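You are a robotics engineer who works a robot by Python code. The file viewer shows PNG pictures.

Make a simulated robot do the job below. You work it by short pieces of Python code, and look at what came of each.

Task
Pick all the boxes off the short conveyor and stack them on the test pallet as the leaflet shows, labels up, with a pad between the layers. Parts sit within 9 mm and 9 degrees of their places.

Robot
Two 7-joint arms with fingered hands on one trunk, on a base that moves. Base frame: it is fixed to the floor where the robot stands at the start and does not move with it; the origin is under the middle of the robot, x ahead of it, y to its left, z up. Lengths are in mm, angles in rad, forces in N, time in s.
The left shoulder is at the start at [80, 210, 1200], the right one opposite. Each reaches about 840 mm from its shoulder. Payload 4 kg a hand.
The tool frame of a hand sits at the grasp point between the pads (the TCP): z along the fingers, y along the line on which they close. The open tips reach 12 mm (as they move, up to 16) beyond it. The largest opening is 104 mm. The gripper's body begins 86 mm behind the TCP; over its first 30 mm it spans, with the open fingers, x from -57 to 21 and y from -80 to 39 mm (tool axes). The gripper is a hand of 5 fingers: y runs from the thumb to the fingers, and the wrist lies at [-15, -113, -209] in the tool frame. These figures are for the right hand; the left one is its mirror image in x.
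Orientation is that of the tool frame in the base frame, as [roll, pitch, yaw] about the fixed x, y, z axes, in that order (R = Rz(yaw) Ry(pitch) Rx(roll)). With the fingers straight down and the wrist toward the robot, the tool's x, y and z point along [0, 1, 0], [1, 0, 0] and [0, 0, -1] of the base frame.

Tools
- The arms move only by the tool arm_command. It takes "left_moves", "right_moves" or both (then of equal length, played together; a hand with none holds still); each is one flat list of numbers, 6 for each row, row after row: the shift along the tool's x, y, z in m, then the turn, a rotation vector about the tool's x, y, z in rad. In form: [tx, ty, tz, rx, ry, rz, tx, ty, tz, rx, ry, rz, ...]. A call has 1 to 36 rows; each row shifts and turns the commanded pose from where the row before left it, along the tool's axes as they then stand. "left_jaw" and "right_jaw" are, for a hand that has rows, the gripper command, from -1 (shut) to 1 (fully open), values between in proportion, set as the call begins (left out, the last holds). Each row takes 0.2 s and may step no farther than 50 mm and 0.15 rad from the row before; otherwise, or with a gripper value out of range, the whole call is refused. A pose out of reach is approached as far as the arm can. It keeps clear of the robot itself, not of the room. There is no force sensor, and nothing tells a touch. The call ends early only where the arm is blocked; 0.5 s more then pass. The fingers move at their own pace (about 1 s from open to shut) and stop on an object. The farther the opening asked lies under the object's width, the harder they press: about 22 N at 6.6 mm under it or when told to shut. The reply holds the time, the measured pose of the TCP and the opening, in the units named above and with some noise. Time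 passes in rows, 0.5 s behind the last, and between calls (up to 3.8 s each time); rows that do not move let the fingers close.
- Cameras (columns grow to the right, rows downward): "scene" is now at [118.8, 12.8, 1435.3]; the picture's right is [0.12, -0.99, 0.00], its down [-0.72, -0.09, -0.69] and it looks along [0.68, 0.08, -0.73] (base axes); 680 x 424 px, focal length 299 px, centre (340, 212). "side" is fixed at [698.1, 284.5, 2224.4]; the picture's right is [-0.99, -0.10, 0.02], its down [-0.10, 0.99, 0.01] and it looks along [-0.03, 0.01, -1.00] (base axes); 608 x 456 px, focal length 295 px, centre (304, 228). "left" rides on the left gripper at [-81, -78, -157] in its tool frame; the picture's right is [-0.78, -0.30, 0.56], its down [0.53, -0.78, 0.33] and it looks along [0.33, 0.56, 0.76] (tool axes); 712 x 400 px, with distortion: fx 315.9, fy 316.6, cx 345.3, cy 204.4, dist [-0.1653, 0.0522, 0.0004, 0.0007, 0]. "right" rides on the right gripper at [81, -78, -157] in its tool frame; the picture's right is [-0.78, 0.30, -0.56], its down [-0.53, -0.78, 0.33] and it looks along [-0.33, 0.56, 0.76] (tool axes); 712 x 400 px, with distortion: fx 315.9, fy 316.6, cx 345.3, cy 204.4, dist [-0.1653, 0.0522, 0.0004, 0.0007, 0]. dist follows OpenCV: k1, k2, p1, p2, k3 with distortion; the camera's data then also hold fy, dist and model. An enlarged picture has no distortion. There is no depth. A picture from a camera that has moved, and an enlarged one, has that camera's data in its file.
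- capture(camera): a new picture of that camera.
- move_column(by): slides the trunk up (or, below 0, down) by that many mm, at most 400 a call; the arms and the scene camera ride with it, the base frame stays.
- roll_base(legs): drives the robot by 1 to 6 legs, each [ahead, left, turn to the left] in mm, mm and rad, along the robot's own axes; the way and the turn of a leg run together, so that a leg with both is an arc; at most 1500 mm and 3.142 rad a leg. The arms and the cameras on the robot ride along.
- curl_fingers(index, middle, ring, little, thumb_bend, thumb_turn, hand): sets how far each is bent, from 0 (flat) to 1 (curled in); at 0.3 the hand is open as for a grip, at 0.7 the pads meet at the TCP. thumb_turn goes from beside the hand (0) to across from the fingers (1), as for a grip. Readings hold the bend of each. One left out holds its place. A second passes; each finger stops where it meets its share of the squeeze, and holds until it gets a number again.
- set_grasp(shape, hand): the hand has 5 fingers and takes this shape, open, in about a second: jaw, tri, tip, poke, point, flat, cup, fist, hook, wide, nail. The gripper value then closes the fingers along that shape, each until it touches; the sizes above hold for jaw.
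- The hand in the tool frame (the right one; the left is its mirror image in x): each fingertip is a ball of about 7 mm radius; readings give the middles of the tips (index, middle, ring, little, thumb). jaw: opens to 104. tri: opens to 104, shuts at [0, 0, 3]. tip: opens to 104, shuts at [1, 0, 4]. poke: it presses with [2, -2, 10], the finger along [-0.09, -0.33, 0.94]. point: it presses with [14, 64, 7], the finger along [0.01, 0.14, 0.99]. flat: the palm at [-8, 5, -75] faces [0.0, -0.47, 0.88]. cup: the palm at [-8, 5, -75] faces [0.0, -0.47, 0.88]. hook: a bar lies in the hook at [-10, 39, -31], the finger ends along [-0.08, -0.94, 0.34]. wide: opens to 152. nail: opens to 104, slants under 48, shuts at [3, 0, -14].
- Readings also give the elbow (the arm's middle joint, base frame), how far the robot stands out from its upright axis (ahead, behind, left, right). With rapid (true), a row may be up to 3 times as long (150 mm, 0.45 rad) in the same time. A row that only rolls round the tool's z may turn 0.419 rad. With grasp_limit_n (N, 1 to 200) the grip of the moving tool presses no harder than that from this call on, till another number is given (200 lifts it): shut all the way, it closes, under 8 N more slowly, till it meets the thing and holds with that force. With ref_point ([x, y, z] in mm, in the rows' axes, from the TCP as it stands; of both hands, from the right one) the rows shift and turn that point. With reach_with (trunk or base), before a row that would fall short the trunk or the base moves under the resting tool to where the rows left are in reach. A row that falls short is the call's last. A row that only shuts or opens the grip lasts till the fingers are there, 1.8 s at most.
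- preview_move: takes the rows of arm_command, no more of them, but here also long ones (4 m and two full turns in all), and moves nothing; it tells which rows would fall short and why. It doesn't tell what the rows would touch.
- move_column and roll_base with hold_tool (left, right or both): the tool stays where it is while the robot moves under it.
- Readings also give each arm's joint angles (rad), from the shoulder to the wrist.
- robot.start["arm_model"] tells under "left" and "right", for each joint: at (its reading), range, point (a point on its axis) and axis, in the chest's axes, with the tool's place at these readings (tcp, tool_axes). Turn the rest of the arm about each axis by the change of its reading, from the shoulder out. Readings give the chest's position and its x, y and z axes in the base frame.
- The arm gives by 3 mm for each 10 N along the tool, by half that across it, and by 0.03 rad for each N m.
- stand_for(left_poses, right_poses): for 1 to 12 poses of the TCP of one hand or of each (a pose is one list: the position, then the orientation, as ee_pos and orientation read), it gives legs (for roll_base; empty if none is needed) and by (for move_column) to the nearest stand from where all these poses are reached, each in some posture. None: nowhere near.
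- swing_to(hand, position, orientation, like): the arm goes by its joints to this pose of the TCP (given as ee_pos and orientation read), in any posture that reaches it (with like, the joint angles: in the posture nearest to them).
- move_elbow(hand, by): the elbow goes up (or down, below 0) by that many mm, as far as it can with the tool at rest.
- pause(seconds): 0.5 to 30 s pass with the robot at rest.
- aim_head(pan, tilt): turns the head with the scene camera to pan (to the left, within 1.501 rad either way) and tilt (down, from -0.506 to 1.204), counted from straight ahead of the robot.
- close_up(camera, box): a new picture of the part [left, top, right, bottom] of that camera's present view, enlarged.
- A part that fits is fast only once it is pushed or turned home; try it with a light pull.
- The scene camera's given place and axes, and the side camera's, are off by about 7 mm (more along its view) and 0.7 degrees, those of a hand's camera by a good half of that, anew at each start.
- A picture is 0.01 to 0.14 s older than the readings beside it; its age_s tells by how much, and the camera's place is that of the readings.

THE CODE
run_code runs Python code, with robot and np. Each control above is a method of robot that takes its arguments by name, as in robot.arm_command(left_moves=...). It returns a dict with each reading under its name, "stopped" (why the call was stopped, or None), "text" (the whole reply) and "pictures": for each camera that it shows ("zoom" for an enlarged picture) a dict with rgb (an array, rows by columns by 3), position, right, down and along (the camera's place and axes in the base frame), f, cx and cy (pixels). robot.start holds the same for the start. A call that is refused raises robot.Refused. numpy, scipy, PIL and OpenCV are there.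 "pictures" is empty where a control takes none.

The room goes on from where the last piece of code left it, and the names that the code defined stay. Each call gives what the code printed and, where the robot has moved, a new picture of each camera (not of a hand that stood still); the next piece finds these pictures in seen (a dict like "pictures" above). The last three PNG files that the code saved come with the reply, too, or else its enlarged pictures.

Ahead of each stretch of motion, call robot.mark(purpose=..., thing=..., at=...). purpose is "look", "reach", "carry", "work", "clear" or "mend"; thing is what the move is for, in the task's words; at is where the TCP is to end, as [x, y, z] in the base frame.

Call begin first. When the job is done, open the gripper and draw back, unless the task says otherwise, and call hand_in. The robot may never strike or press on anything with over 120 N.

Request:
begin()

```text
The code runs in /workdir/runs/start0.
clock: 0.0
left_ee_pos: [417.8, 416.0, 1065.2]
left_orientation: [-3.14, 0.001, 1.572]
left_grip_width: 103.6
left_shape: jaw
left_bend: [0.3, 0.3, 0.3, 0.3, 0.3, 0.97]
left_fingertips: [[-5.7, 58.8, 3.4], [11.3, 59.3, 3.7], [28.1, 59.5, 0.3], [42.7, 56.9, -19.0], [-0.1, -58.7, 2.3]]
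left_joint angles: [1.114, 0.923, -0.401, 1.883, 0.859, -2.014, -0.099]
left_elbow: [174.8, 417.6, 1005.1]
right_ee_pos: [506.4, -58.8, 1094.9]
right_orientation: [-3.138, -0.001, 1.572]
right_grip_width: 103.6
right_shape: jaw
right_bend: [0.3, 0.3, 0.3, 0.3, 0.3, 0.97]
right_fingertips: [[6.8, 58.5, 3.0], [-10.7, 59.4, 3.9], [-27.8, 58.2, 0.5], [-43.9, 57.6, -19.6], [0.1, -58.9, 2.0]]
right_joint angles: [-0.716, 1.049, 0.386, 1.749, -0.637, -2.002, -0.089]
right_elbow: [264.8, -42.0, 1034.0]
trunk travel left (down, up): [-575.0, 265.0]
robot x, y, heading: [-2.7, -2.3, 0.001]
stands out: [583.0, 270.0, 492.0, 299.0]
chest position: [2.5, 2.0, 1200.1]
chest axes: [[1.0, 0.0, -0.0024], [0.0, 1.0, -0.0015], [0.0024, 0.0015, 1.0]]
head pan, tilt: [0.124, 0.812]
at 0 s; pictures: scene, right, left, side
```

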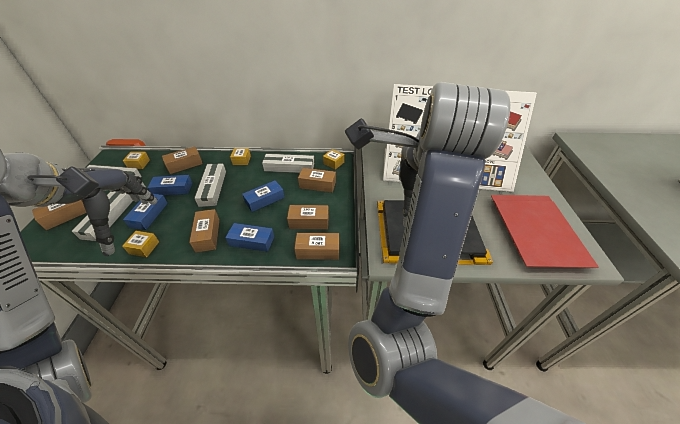

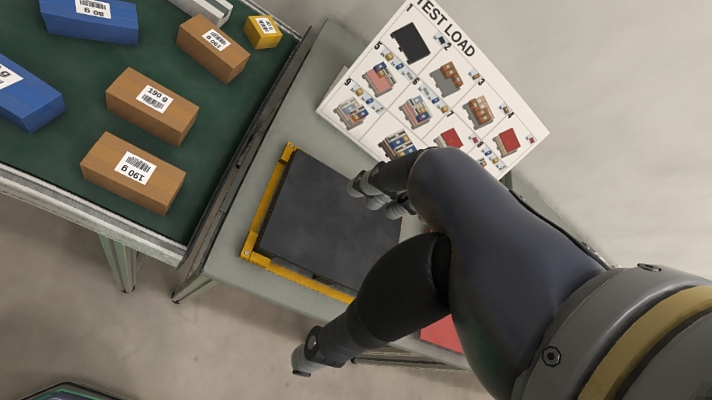

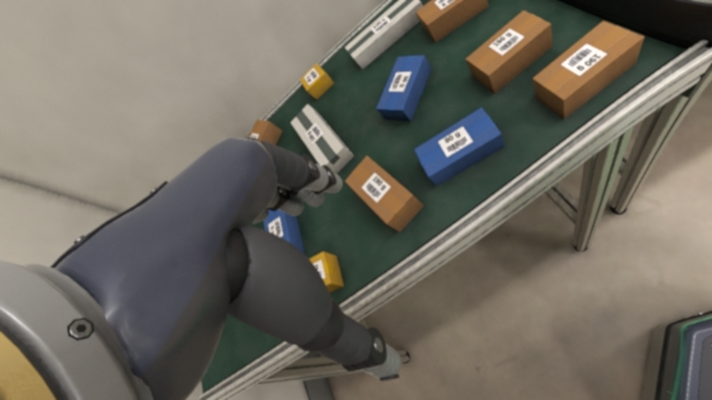

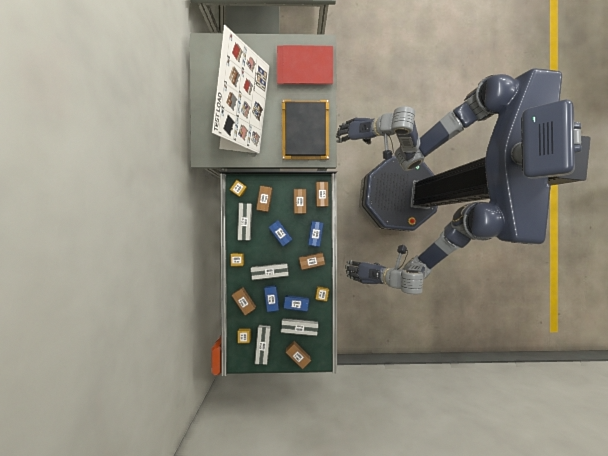

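```python
from PIL import Image
import json
def save(p,name,scale=1):
    im=Image.fromarray(p['rgb'] if isinstance(p,dict) else p)
    if scale!=1: im=im.resize((int(im.width*scale),int(im.height*scale)),Image.LANCZOS)
    im.save(name)
r=robot.close_up(camera='right',box=[310,0,560,190])
print(r['text']); print({k:v for k,v in r['pictures']['zoom'].items() if k!='rgb'}, r['pictures']['zoom']['rgb'].shape)
save(r['pictures']['zoom'],'a.png')
r=robot.close_up(camera='side',box=[180,15,350,175])
save(r['pictures']['zoom'],'b.png')
r=robot.close_up(camera='side',box=[190,165,350,385])
save(r['pictures']['zoom'],'c.png')
print(robot.start.keys())
print(robot.start['arm_model'])
```

```text
1.83 times; it has an f, cx and cy of its own
{'position': array([ 428.7,   23.3, 1252. ]), 'right': array([ 0.2974, -0.775 ,  0.5577]), 'down': array([-0.7761, -0.5364, -0.3316]), 'along': array([ 0.5562, -0.3343, -0.7609]), 'f': 578.0, 'cx': 167.9, 'cy': 424.1, 'age_s': 0.1} (398, 712, 3)
dict_keys(['stopped', 'text', 'clock', 'left_ee_pos', 'left_orientation', 'left_grip_width', 'left_shape', 'left_bend', 'left_fingertips', 'left_joint angles', 'left_elbow', 'right_ee_pos', 'right_orientation', 'right_grip_width', 'right_shape', 'right_bend', 'right_fingertips', 'right_joint angles', 'right_elbow', 'trunk travel left (down, up)', 'robot x, y, heading', 'stands out', 'chest position', 'chest axes', 'head pan, tilt', 'pictures', 'arm_model'])
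{'left': {'at': [1.11369, 0.9231, -0.40195, 1.88269, 0.85818, -2.01376, -0.10018], 'range': [[-1.8675, 1.8675], [-1.15192, 2.16421], [-2.56563, 2.56563], [0.03491, 2.56563], [-2.86234, 2.86234], [-2.00713, 2.00713], [-3.00197, 3.00197]], 'point': [[77.0, 208.1, 70.6], [77.2, 208.2, 0.6], [109.0, 272.7, -53.5], [171.3, 416.7, -194.6], [204.8, 409.6, -102.7], [298.1, 427.8, 77.8], [340.4, 427.8, 22.0]], 'axis': [[-0.0024, -0.0015, 1.0], [0.8973, -0.4413, 0.0015], [-0.3534, -0.7165, 0.6015], [0.7223, -0.6175, -0.3112], [-0.4574, -0.089, -0.8848], [0.0798, -0.9951, 0.0589], [-0.6042, -0.0013, 0.7969]], 'slides': [False, False, False, False, False, False, False], 'tcp': [412.2, 413.1, -131.1], 'tool_axes': [[0.0, 1.0, 0.0016], [1.0, 0.0, 0.0029], [0.0029, 0.0016, -1.0]]}, 'right': {'at': [-0.71593, 1.04859, 0.38519, 1.7483, -0.63757, -2.00119, -0.08849], 'range': [[-1.8675, 1.8675], [-1.15192, 2.16421], [-2.56563, 2.56563], [0.03491, 2.56563], [-2.86234, 2.86234], [-2.00713, 2.00713], [-3.00197, 3.00197]], 'point': [[77.0, -211.9, 70.0], [77.2, -211.8, 0.0], [136.1, -160.5, -44.7], [261.8, -41.3, -165.0], [291.8, -60.4, -73.7], [387.4, -77.2, 105.8], [429.7, -77.1, 50.0]], 'axis': [[0.0024, 0.0015, -1.0], [0.6563, -0.7545, 0.0004], [0.6551, 0.5696, -0.4964], [0.4676, -0.8217, -0.3258], [0.4686, -0.0822, 0.8796], [-0.0705, -0.996, -0.0555], [0.6047, 0.0016, -0.7964]], 'slides': [False, False, False, False, False, False, False], 'tcp': [501.6, -61.8, -103.0], 'tool_axes': [[0.0001, 1.0, 0.002], [1.0, -0.0001, 0.0037], [0.0037, 0.002, -1.0]]}}
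at 0 s; pictures: a.png, b.png, c.png
```

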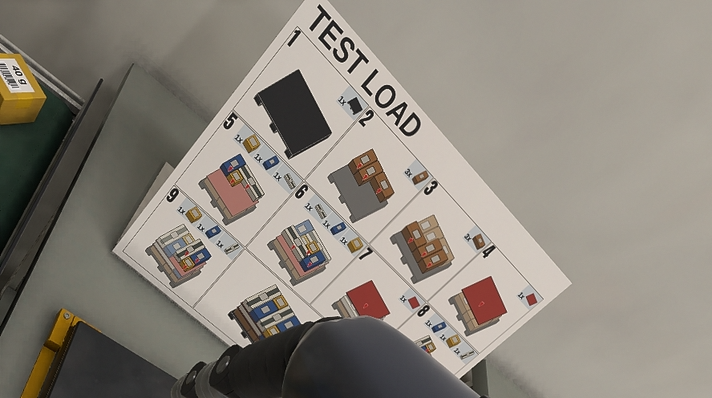

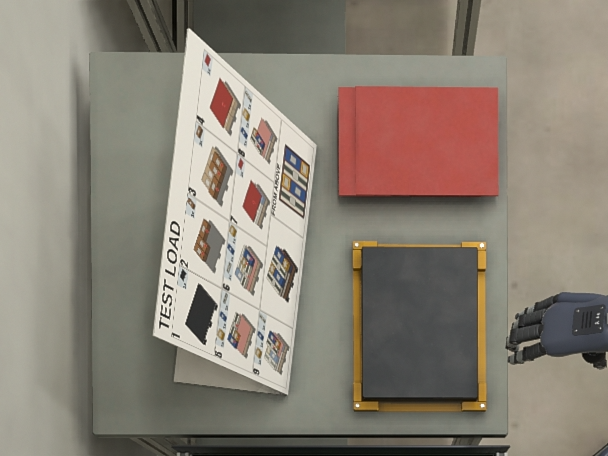

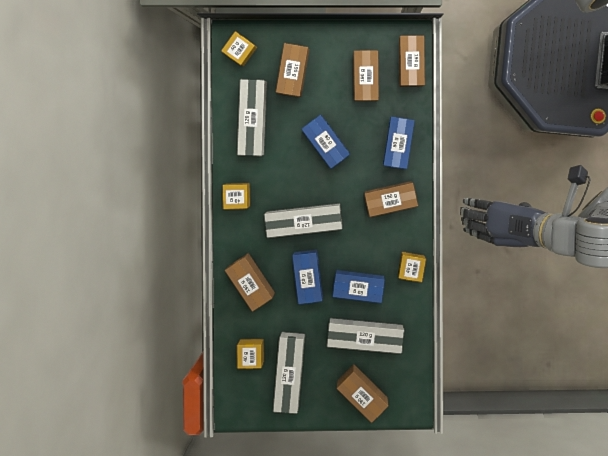

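```python
import cv2
def zoom(cam,box):
    r=robot.close_up(camera=cam,box=[int(b) for b in box]); return r['pictures']['zoom']
z=zoom('right',[380,15,500,105]); save(z,'a.png',1.5); print(z['f'])
z=zoom('right',[330,60,450,165]); save(z,'b.png',1.5)
z=zoom('side',[225,30,285,120]); save(z,'c.png',1.5)
```

```text
1172.4
at 0 s; pictures: a.png, b.png, c.png
```

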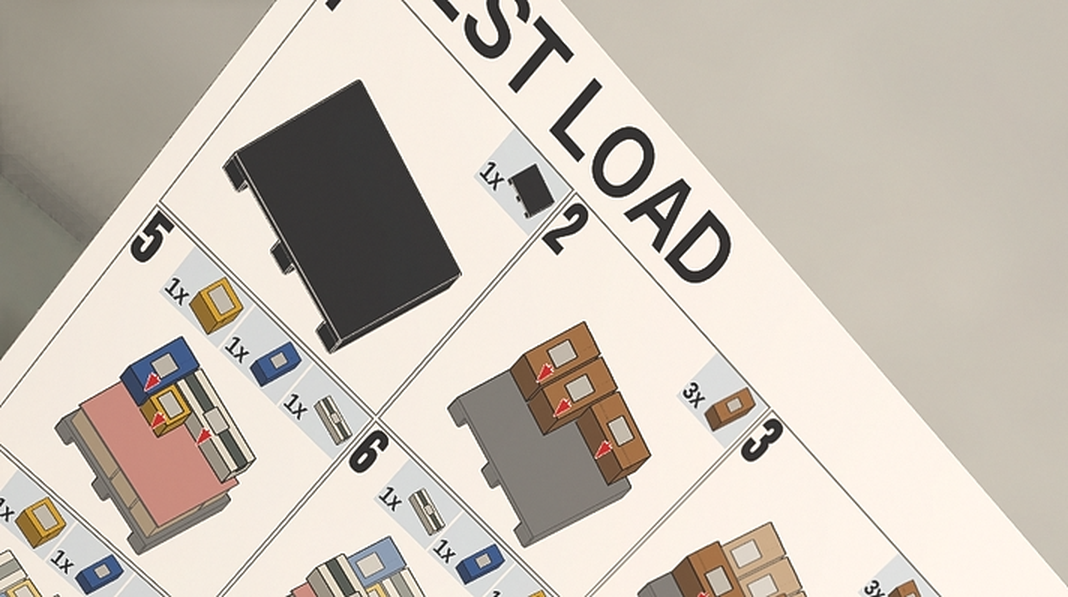

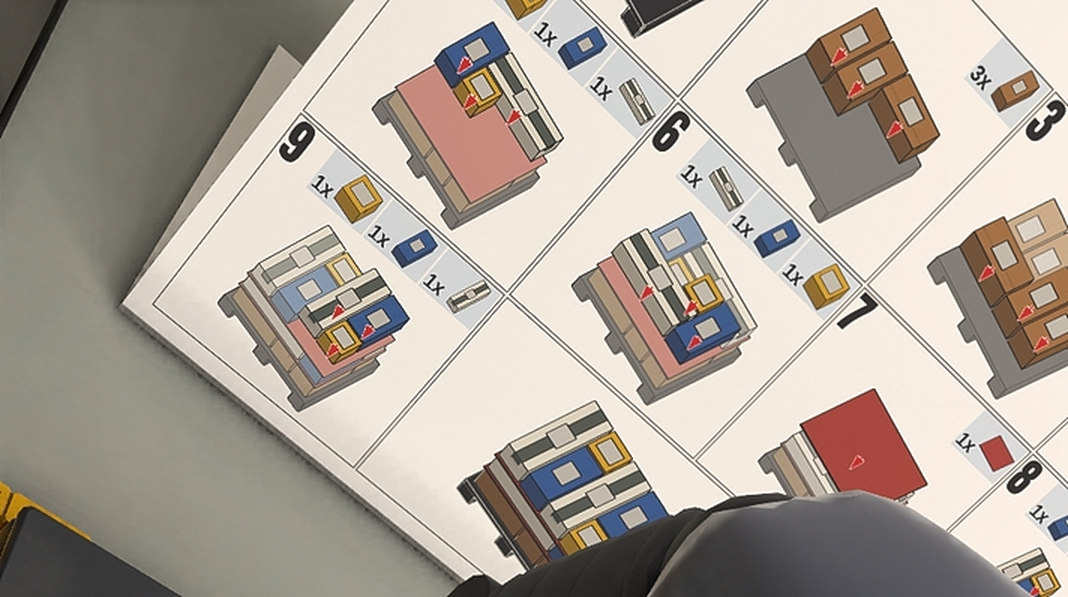

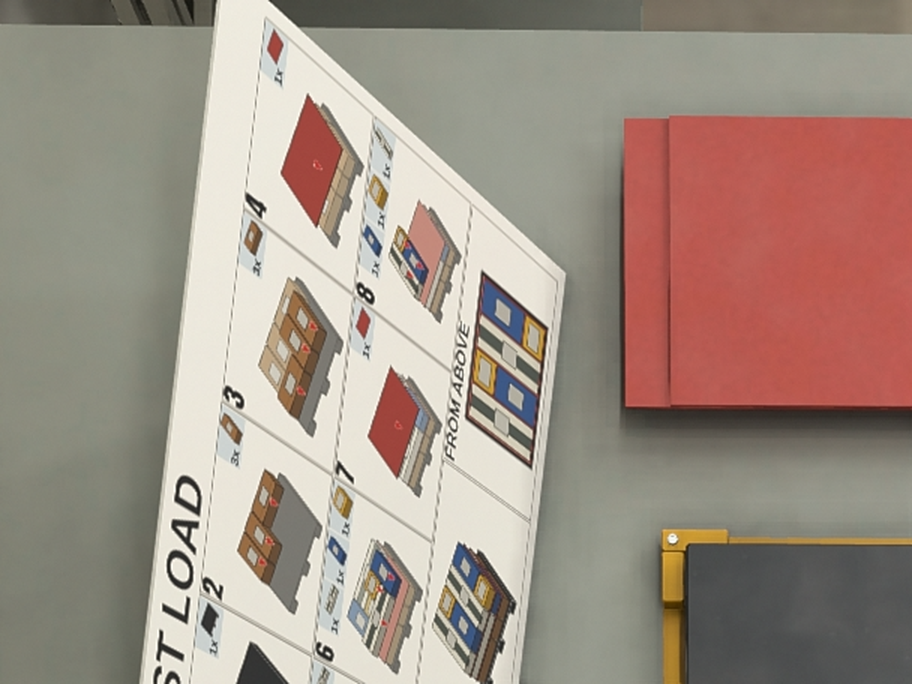

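```python
def ray(p,u,v):
    d=np.array(p['along'])+np.array(p['right'])*(u-p['cx'])/p['f']+np.array(p['down'])*(v-p['cy'])/p.get('fy',p['f'])
    return np.array(p['position'],float), d/np.linalg.norm(d)
def proj(p,X):
    X=np.atleast_2d(X)-np.array(p['position'])
    z=X@np.array(p['along']); x=X@np.array(p['right'])/z; y=X@np.array(p['down'])/z
    if 'dist' in p and p['dist'] is not None:
        k1,k2,p1,p2,k3=p['dist']; r2=x*x+y*y
        s=1+k1*r2+k2*r2**2+k3*r2**3
        x,y=x*s+2*p1*x*y+p2*(r2+2*x*x), y*s+p1*(r2+2*y*y)+2*p2*x*y
    return np.stack([p['cx']+p['f']*x, p['cy']+p.get('fy',p['f'])*y],-1)
def onz(p,u,v,z):
    o,d=ray(p,u,v); return o+d*(z-o[2])/d[2]
def tri(obs):
    A=np.zeros((3,3));b=np.zeros(3); rs=[]
    for p,u,v in obs:
        o,d=ray(p,u,v); M=np.eye(3)-np.outer(d,d); A+=M; b+=M@o; rs.append((o,d))
    X=np.linalg.solve(A,b)
    return X,[float(np.linalg.norm(np.cross(X-o,d))) for o,d in rs]
zr=zoom('right',[310,0,560,190]); zs=zoom('side',[180,15,350,175])
TR,e=tri([(zr,571,282),(zs,189,30)]);print(TR,e)
BL,e=tri([(zr,113,252),(zs,288,394)]);print(BL,e)
sc=robot.start['pictures']['scene']
print(tri([(sc,537,92),(zs,189,30)]))
print(tri([(sc,392,84),(zs,153,334)]))
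print(tri([(sc,514,191),(zs,317,146)]))
print(tri([(sc,383,179),(zs,288,394)]))
print(robot.start['pictures']['right'].keys())
```

```text
[1052.52222961 -458.37577009 1061.53533316] [3.3007692184348243, 3.300769218434781]
[911.70974285 -39.13672551 796.32526238] [1.9002179763266434, 1.9002179763265312]
(array([1063.49473635, -469.48183016, 1031.17804355]), [4.230065541624031, 4.230065541624525])
(array([1071.68248862,  -40.81413901, 1028.76275542]), [7.44747206345472, 7.447472063454606])
(array([ 907.9922528 , -467.14324391,  769.49608926]), [2.4670385446315235, 2.4670385446312957])
(array([914.84592696, -39.81731551, 769.93671912]), [3.275155833151337, 3.2751558331512247])
dict_keys(['position', 'right', 'down', 'along', 'f', 'cx', 'cy', 'fy', 'dist', 'model', 'age_s', 'rgb'])
at 0 s; pictures: 008_zoom.png, 009_zoom.png
```

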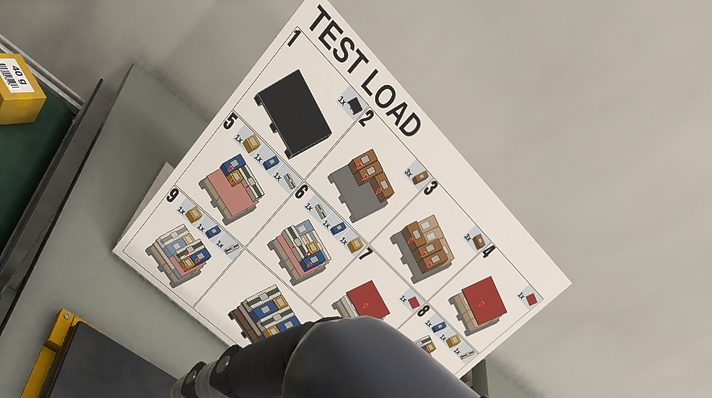

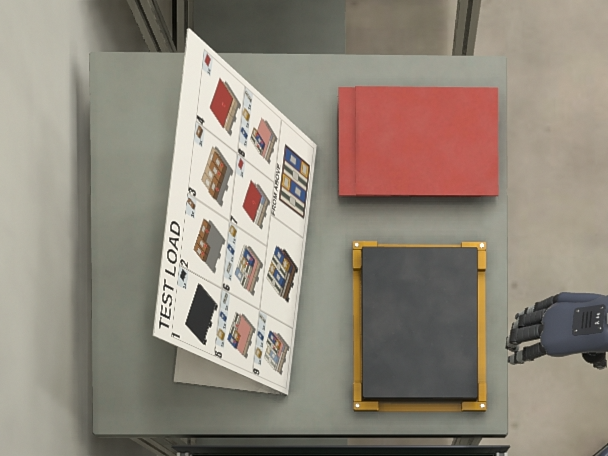

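```python
TL=np.array([1062,-40,1040.]);TRr=np.array([1058,-467,1040.]);BLl=np.array([912,-40,780.])
def rect(cam,u0,u1,v0,v1,W=1000,base=None):
    # u along the top (0..1), v down
    H=int(W*(v1-v0)*300/((u1-u0)*427))
    uu,vv=np.meshgrid(np.linspace(u0,u1,W),np.linspace(v0,v1,H))
    X=TL+uu[...,None]*(TRr-TL)+vv[...,None]*(BLl-TL)
    p=base or robot.start['pictures'][cam]
    q=proj(p,X.reshape(-1,3))
    box=[max(0,q[:,0].min()-4),max(0,q[:,1].min()-4),min(p['rgb'].shape[1],q[:,0].max()+4),min(p['rgb'].shape[0],q[:,1].max()+4)]
    z=zoom(cam,box)
    q=proj(z,X.reshape(-1,3)).reshape(H,W,2).astype(np.float32)
    return cv2.remap(z['rgb'],q[...,0],q[...,1],cv2.INTER_CUBIC)
save(rect('right',0.2,0.8,0.05,0.45,1300),'a.png')
save(rect('right',-0.02,0.55,0.35,0.72,1300),'b.png')
save(rect('right',-0.02,0.55,0.6,1.0,1300),'c.png')
```

```text
at 0 s; pictures: a.png, b.png, c.png
```

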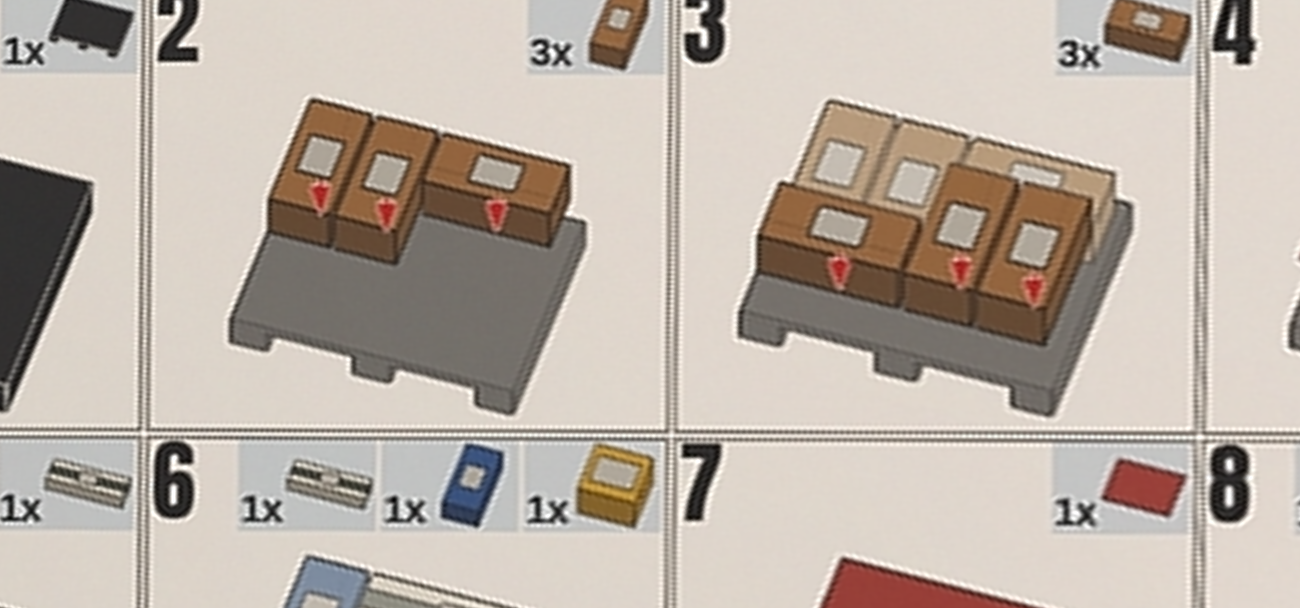

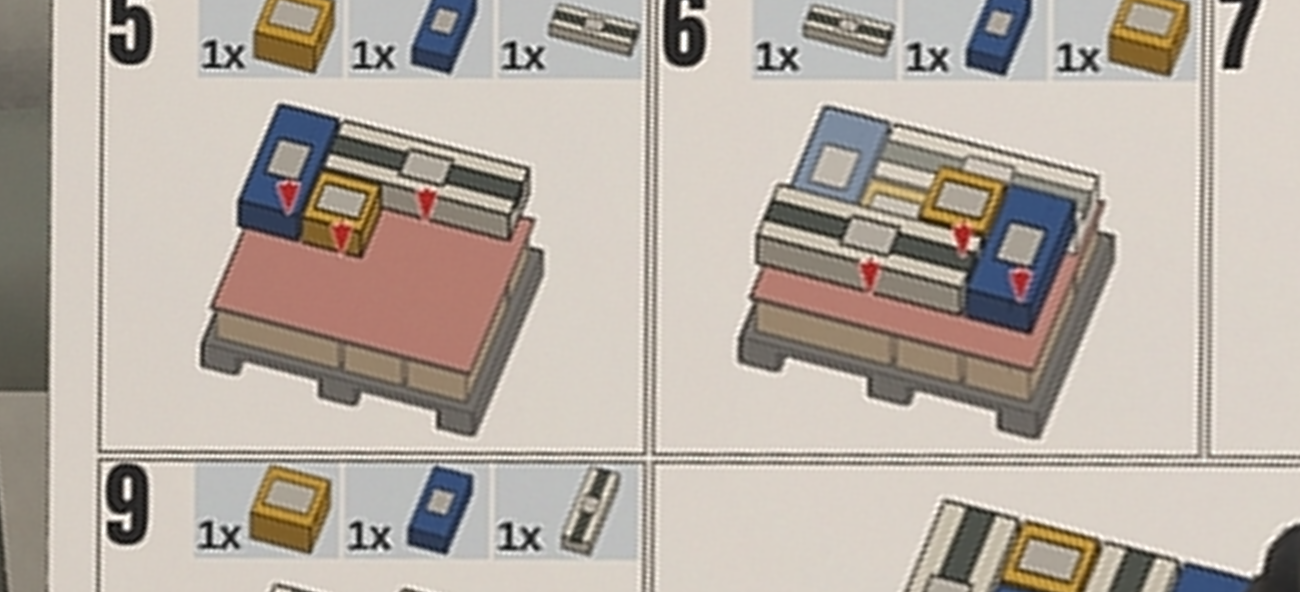

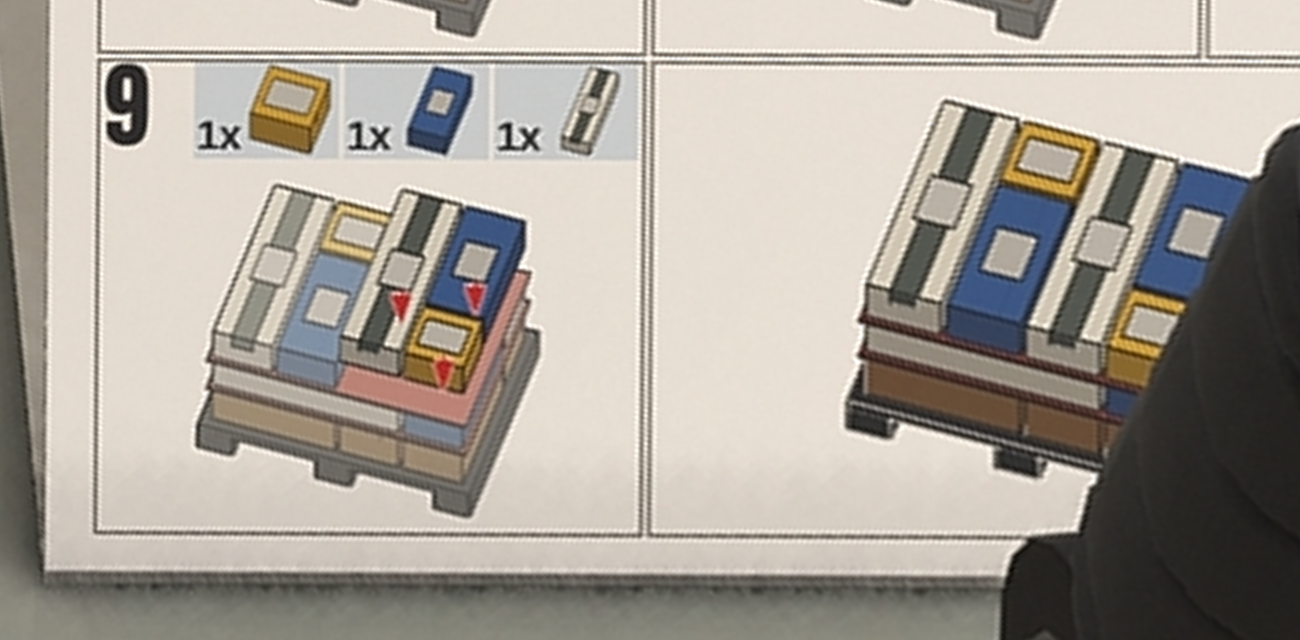

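```python
save(rect('side',0.45,1.02,0.33,1.0,1200),'a.png')
save(rect('scene',0.6,1.05,0.0,1.05,700),'b.png')
save(rect('right',0.5,1.02,0.1,0.65,1200),'c.png')
```

```text
at 0 s; pictures: a.png, b.png, c.png
```

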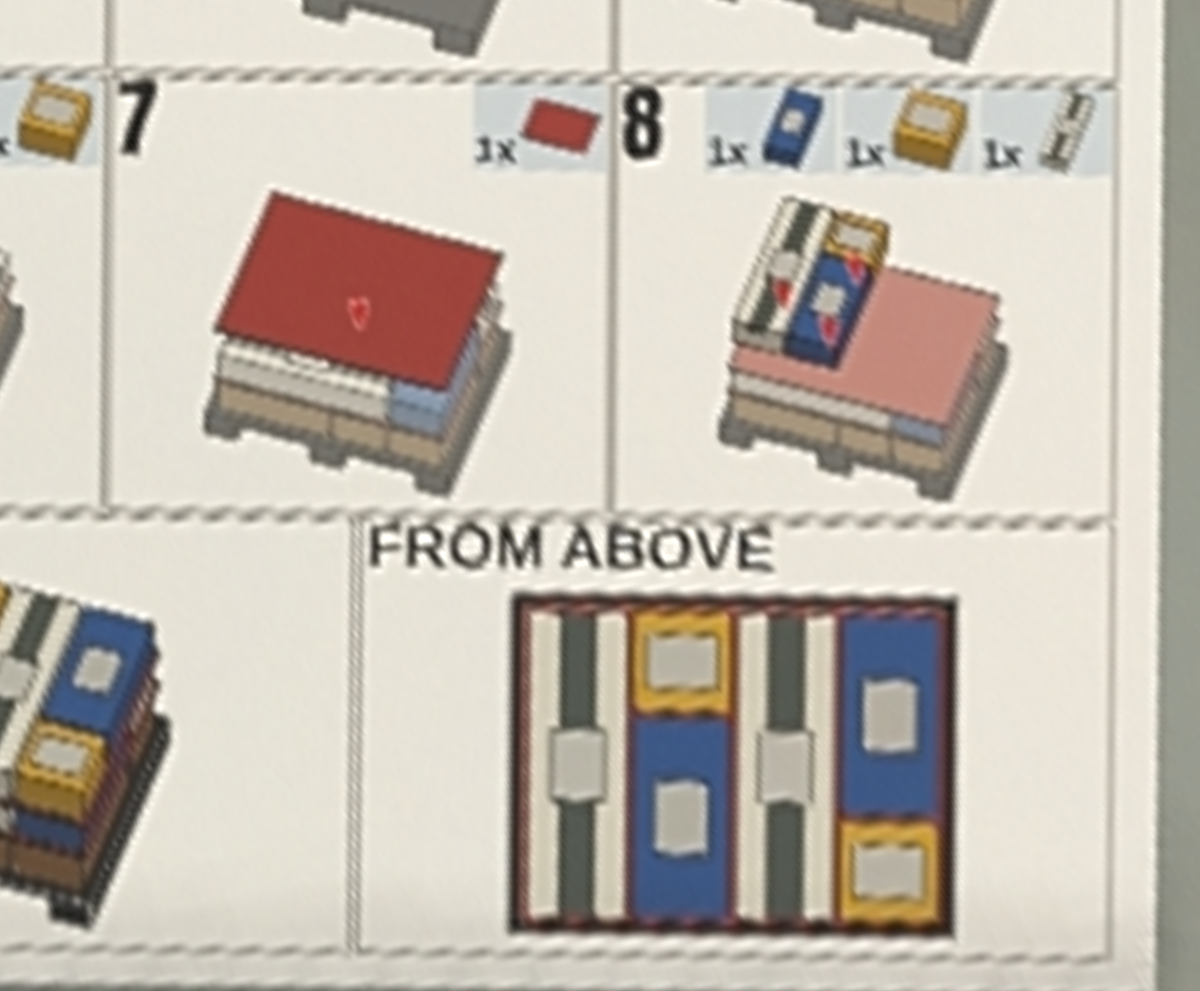

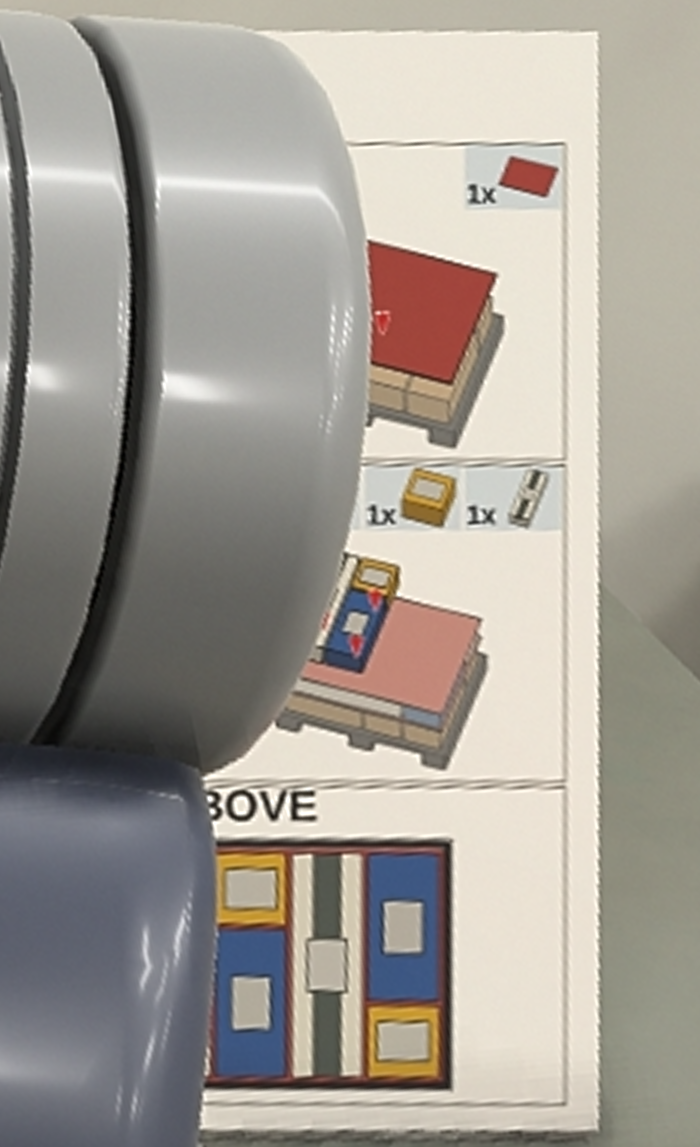

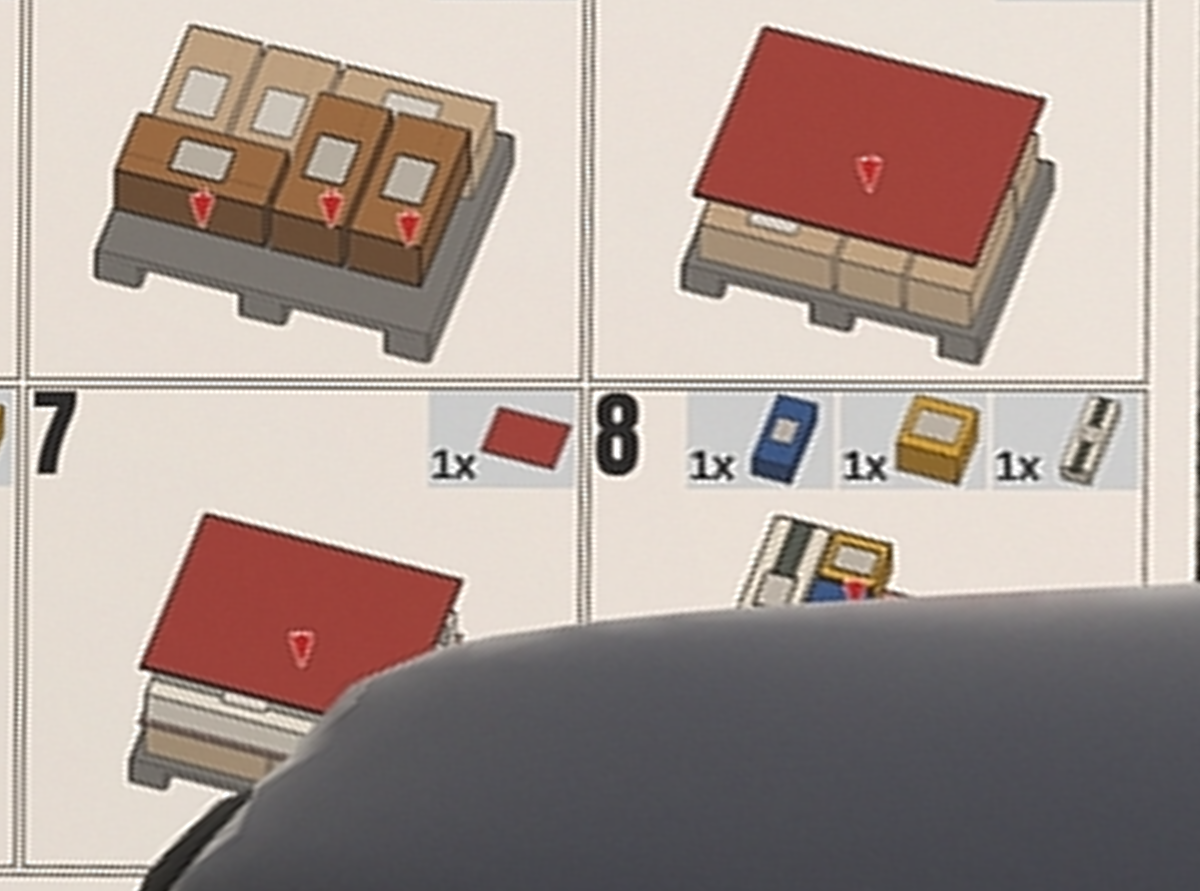

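```python
z=zoom('scene',[475,180,635,295]); save(z,'a.png',1.6)
z=zoom('side',[265,35,345,100]); save(z,'b.png',1.6)
z=zoom('right',[225,130,425,320]); save(z,'c.png',1.6)
```

```text
at 0 s; pictures: a.png, b.png, c.png
```

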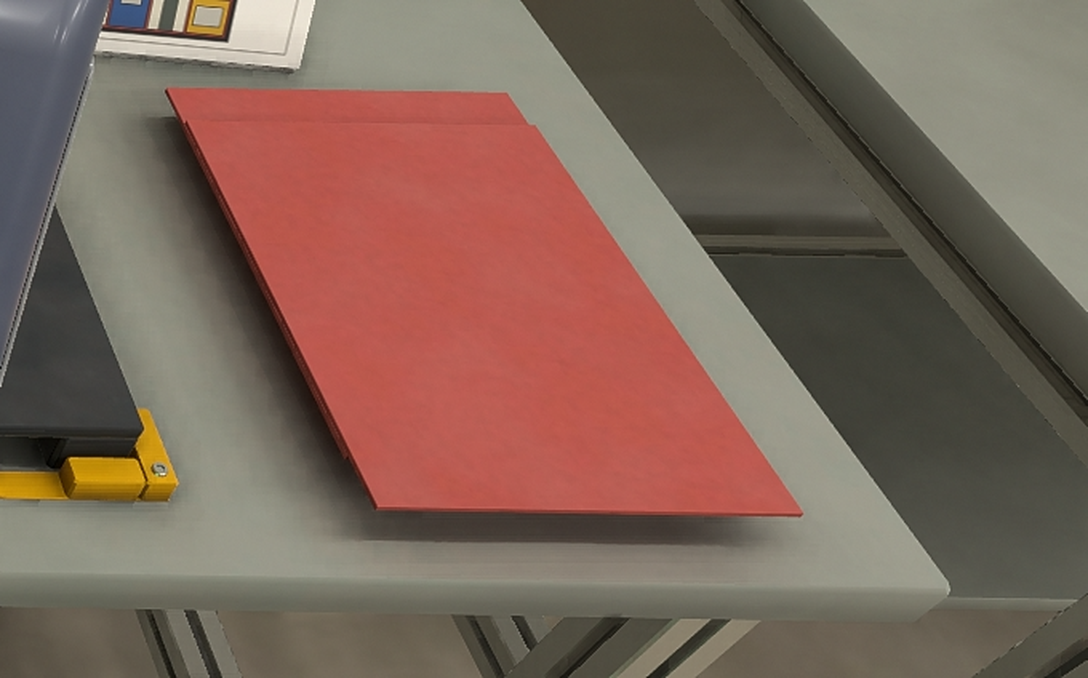

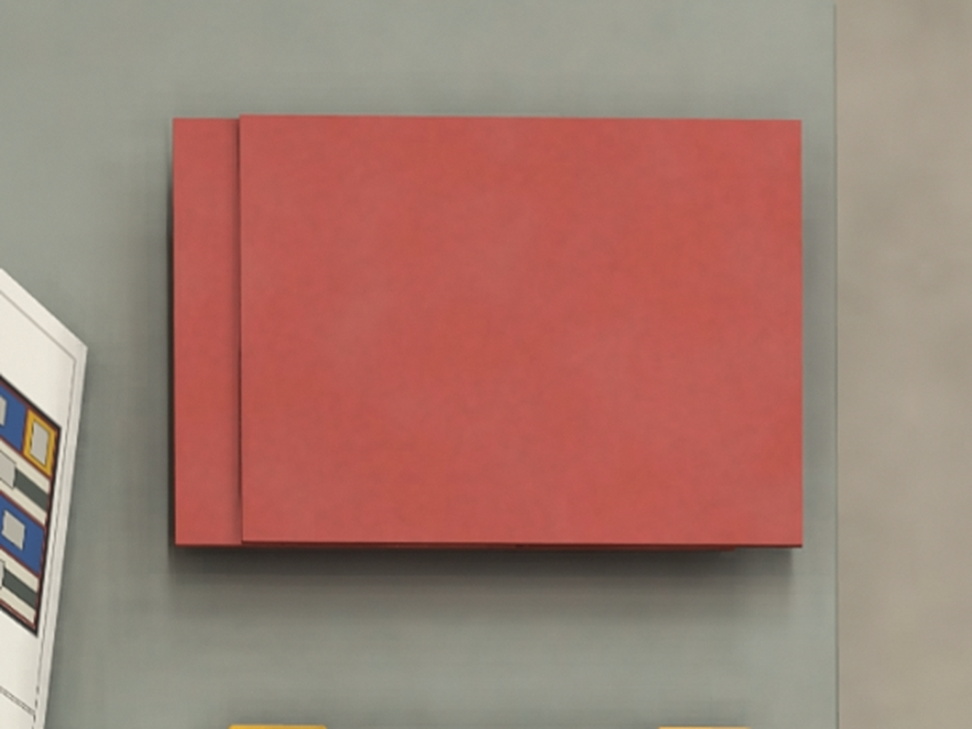

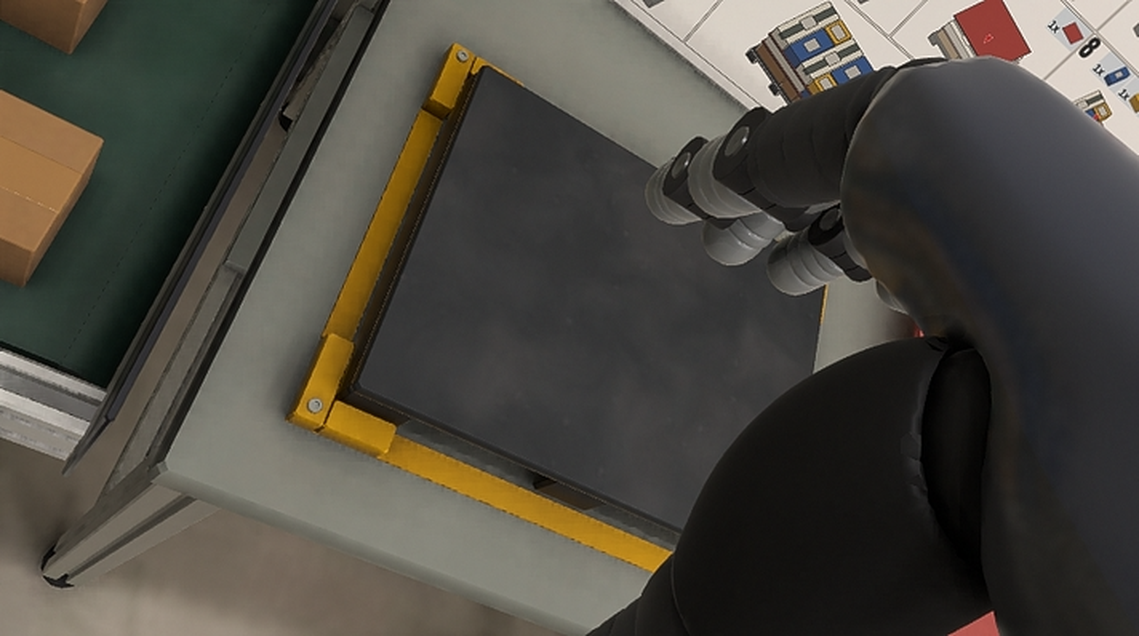

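```python
import time
def undist_norm(p,uv):
    uv=np.atleast_2d(np.array(uv,float))
    if p.get('dist') is not None:
        K=np.array([[p['f'],0,p['cx']],[0,p['fy'],p['cy']],[0,0,1.]])
        return cv2.undistortPoints(uv.reshape(-1,1,2),K,np.array(p['dist'],float)).reshape(-1,2)
    return (uv-[p['cx'],p['cy']])/p['f']
SZ={'side':(608,456),'scene':(680,424),'left':(712,400),'right':(712,400)}
def big(cam,box,s=5,base=None):
    p=base or robot.capture(camera=cam)['pictures'][cam]
    W,H=SZ[cam]; tw,th=W/s*0.92,H/s*0.92
    l,t,r,b=box
    nx=int(np.ceil((r-l)/(tw*0.9))); ny=int(np.ceil((b-t)/(th*0.9)))
    c=undist_norm(p,[[l,t],[r,t],[l,b],[r,b],[(l+r)/2,t],[(l+r)/2,b],[l,(t+b)/2],[r,(t+b)/2]])
    F=p['f']*s; x0,y0=c.min(0); x1,y1=c.max(0)
    OW,OH=int((x1-x0)*F),int((y1-y0)*F)
    acc=np.zeros((OH,OW,3),np.float32); w=np.zeros((OH,OW),np.float32)
    for i in range(nx):
        for j in range(ny):
            cx=l+(r-l)*(i+.5)/nx; cy=t+(b-t)*(j+.5)/ny
            bx=[max(0,cx-tw/2),max(0,cy-th/2),min(W,cx+tw/2),min(H,cy+th/2)]
            z=zoom(cam,bx)
            k=F/z['f']
            M=np.array([[k,0,-x0*F-k*z['cx']],[0,k,-y0*F-k*z['cy']]])
            h_,w_=z['rgb'].shape[:2]
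            m=np.outer(np.minimum(np.arange(h_)+1,h_-np.arange(h_)),np.minimum(np.arange(w_)+1,w_-np.arange(w_))).astype(np.float32)**2
            mm=cv2.warpAffine(m,M,(OW,OH))
            acc+=cv2.warpAffine(z['rgb'].astype(np.float32),M,(OW,OH),flags=cv2.INTER_CUBIC,borderMode=cv2.BORDER_REPLICATE)*mm[...,None]; w+=mm
    out=dict(position=z['position'],right=z['right'],down=z['down'],along=z['along'],f=F,cx=-x0*F,cy=-y0*F,rgb=np.clip(acc/np.maximum(w,1e-6)[...,None],0,255).astype(np.uint8),cam=cam)
    return out
t0=time.time()
S0=big('side',[185,25,400,385],5)
print(time.time()-t0,S0['rgb'].shape)
C0=big('scene',[10,130,640,295],4)
print(time.time()-t0,C0['rgb'].shape)
save(S0,'a.png'); save(C0,'b.png')
print({k:v for k,v in S0.items() if k!='rgb'})
```

```text
23.391008377075195 (1800, 1075, 3)
36.94595527648926 (660, 2520, 3)
{'position': array([ 698.1,  284.5, 2224.4]), 'right': array([-0.9947, -0.0998,  0.0239]), 'down': array([-0.0995,  0.995 ,  0.0124]), 'along': array([-0.025 ,  0.01  , -0.9996]), 'f': 1477.0, 'cx': np.float64(595.0000000000001), 'cy': np.float64(1015.0000000000001), 'cam': 'side'}
at 0 s; pictures: a.png
```

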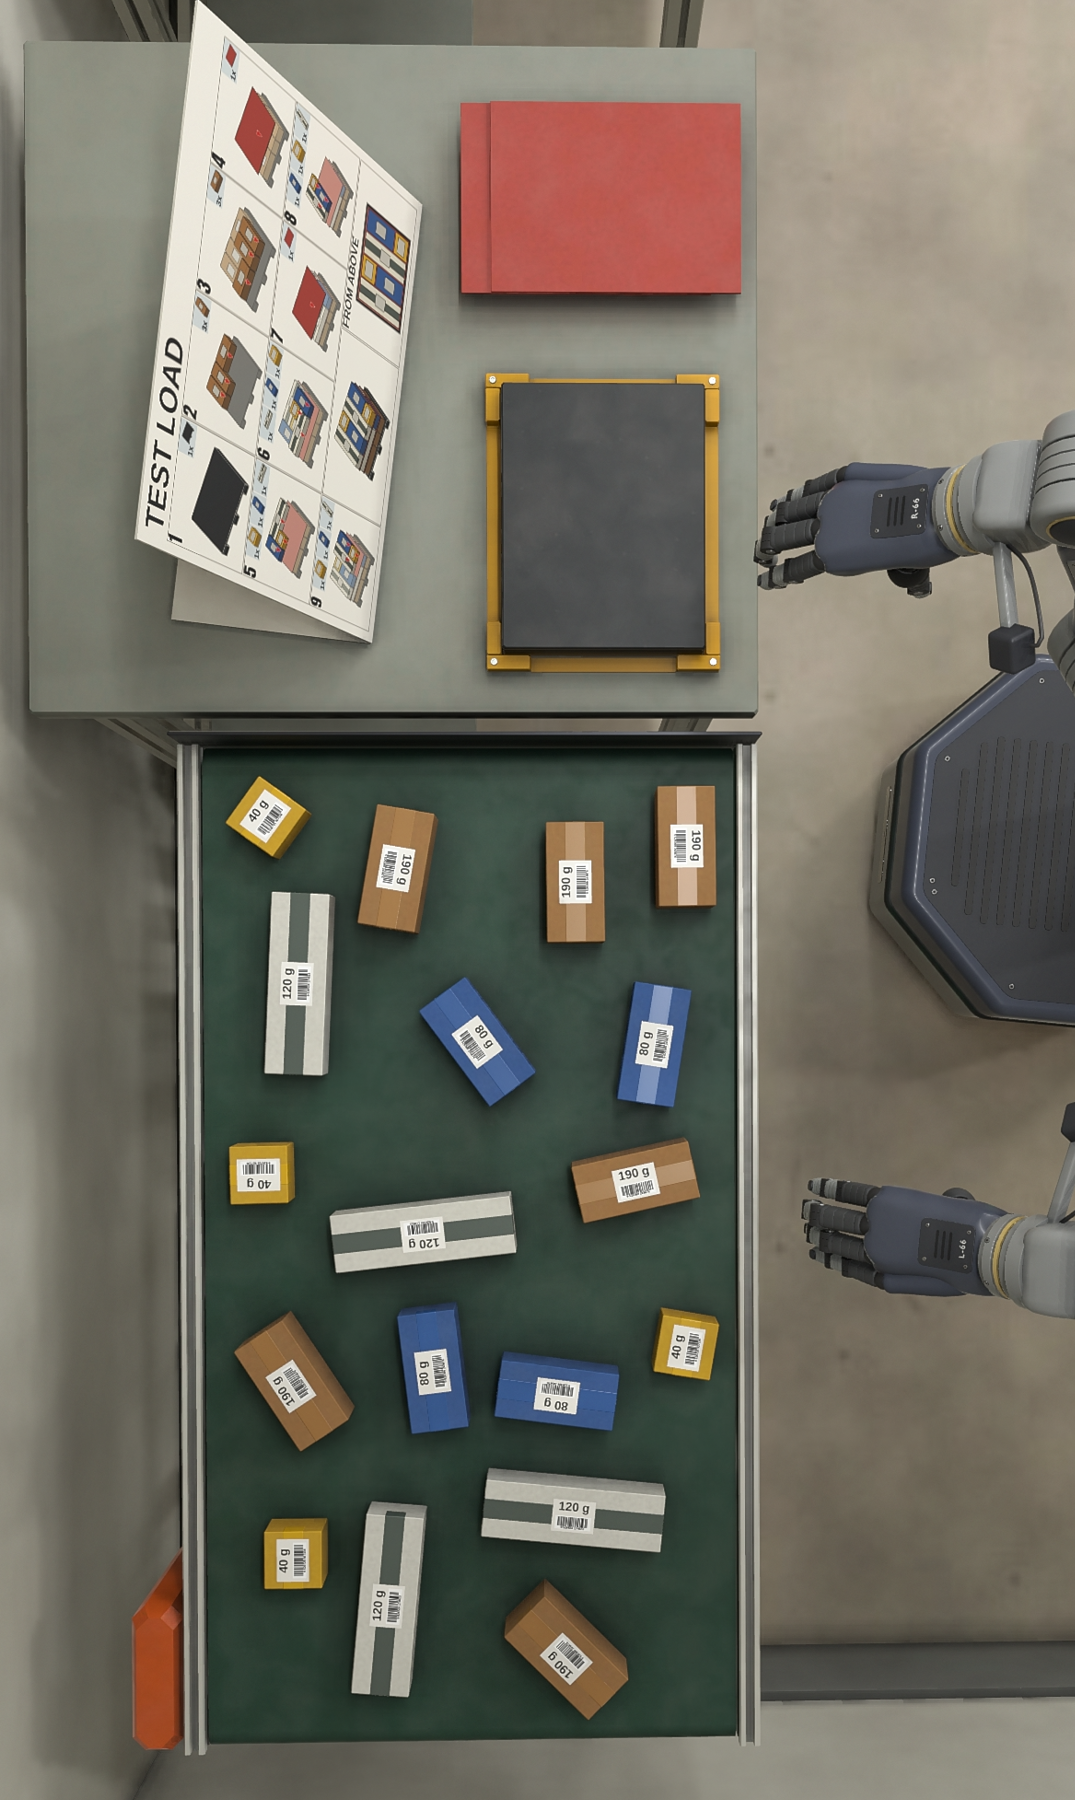

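```python
R0=big('right',[0,0,480,370],3)
L0=big('left',[230,0,660,310],3)
save(C0['rgb'][:,:1450],'a.png'); save(R0,'b.png',0.8); save(L0,'c.png',0.8)
print(R0['rgb'].shape,L0['rgb'].shape)
```

```text
(1262, 1640, 3) (1062, 1461, 3)
at 0 s; pictures: a.png, b.png, c.png
```

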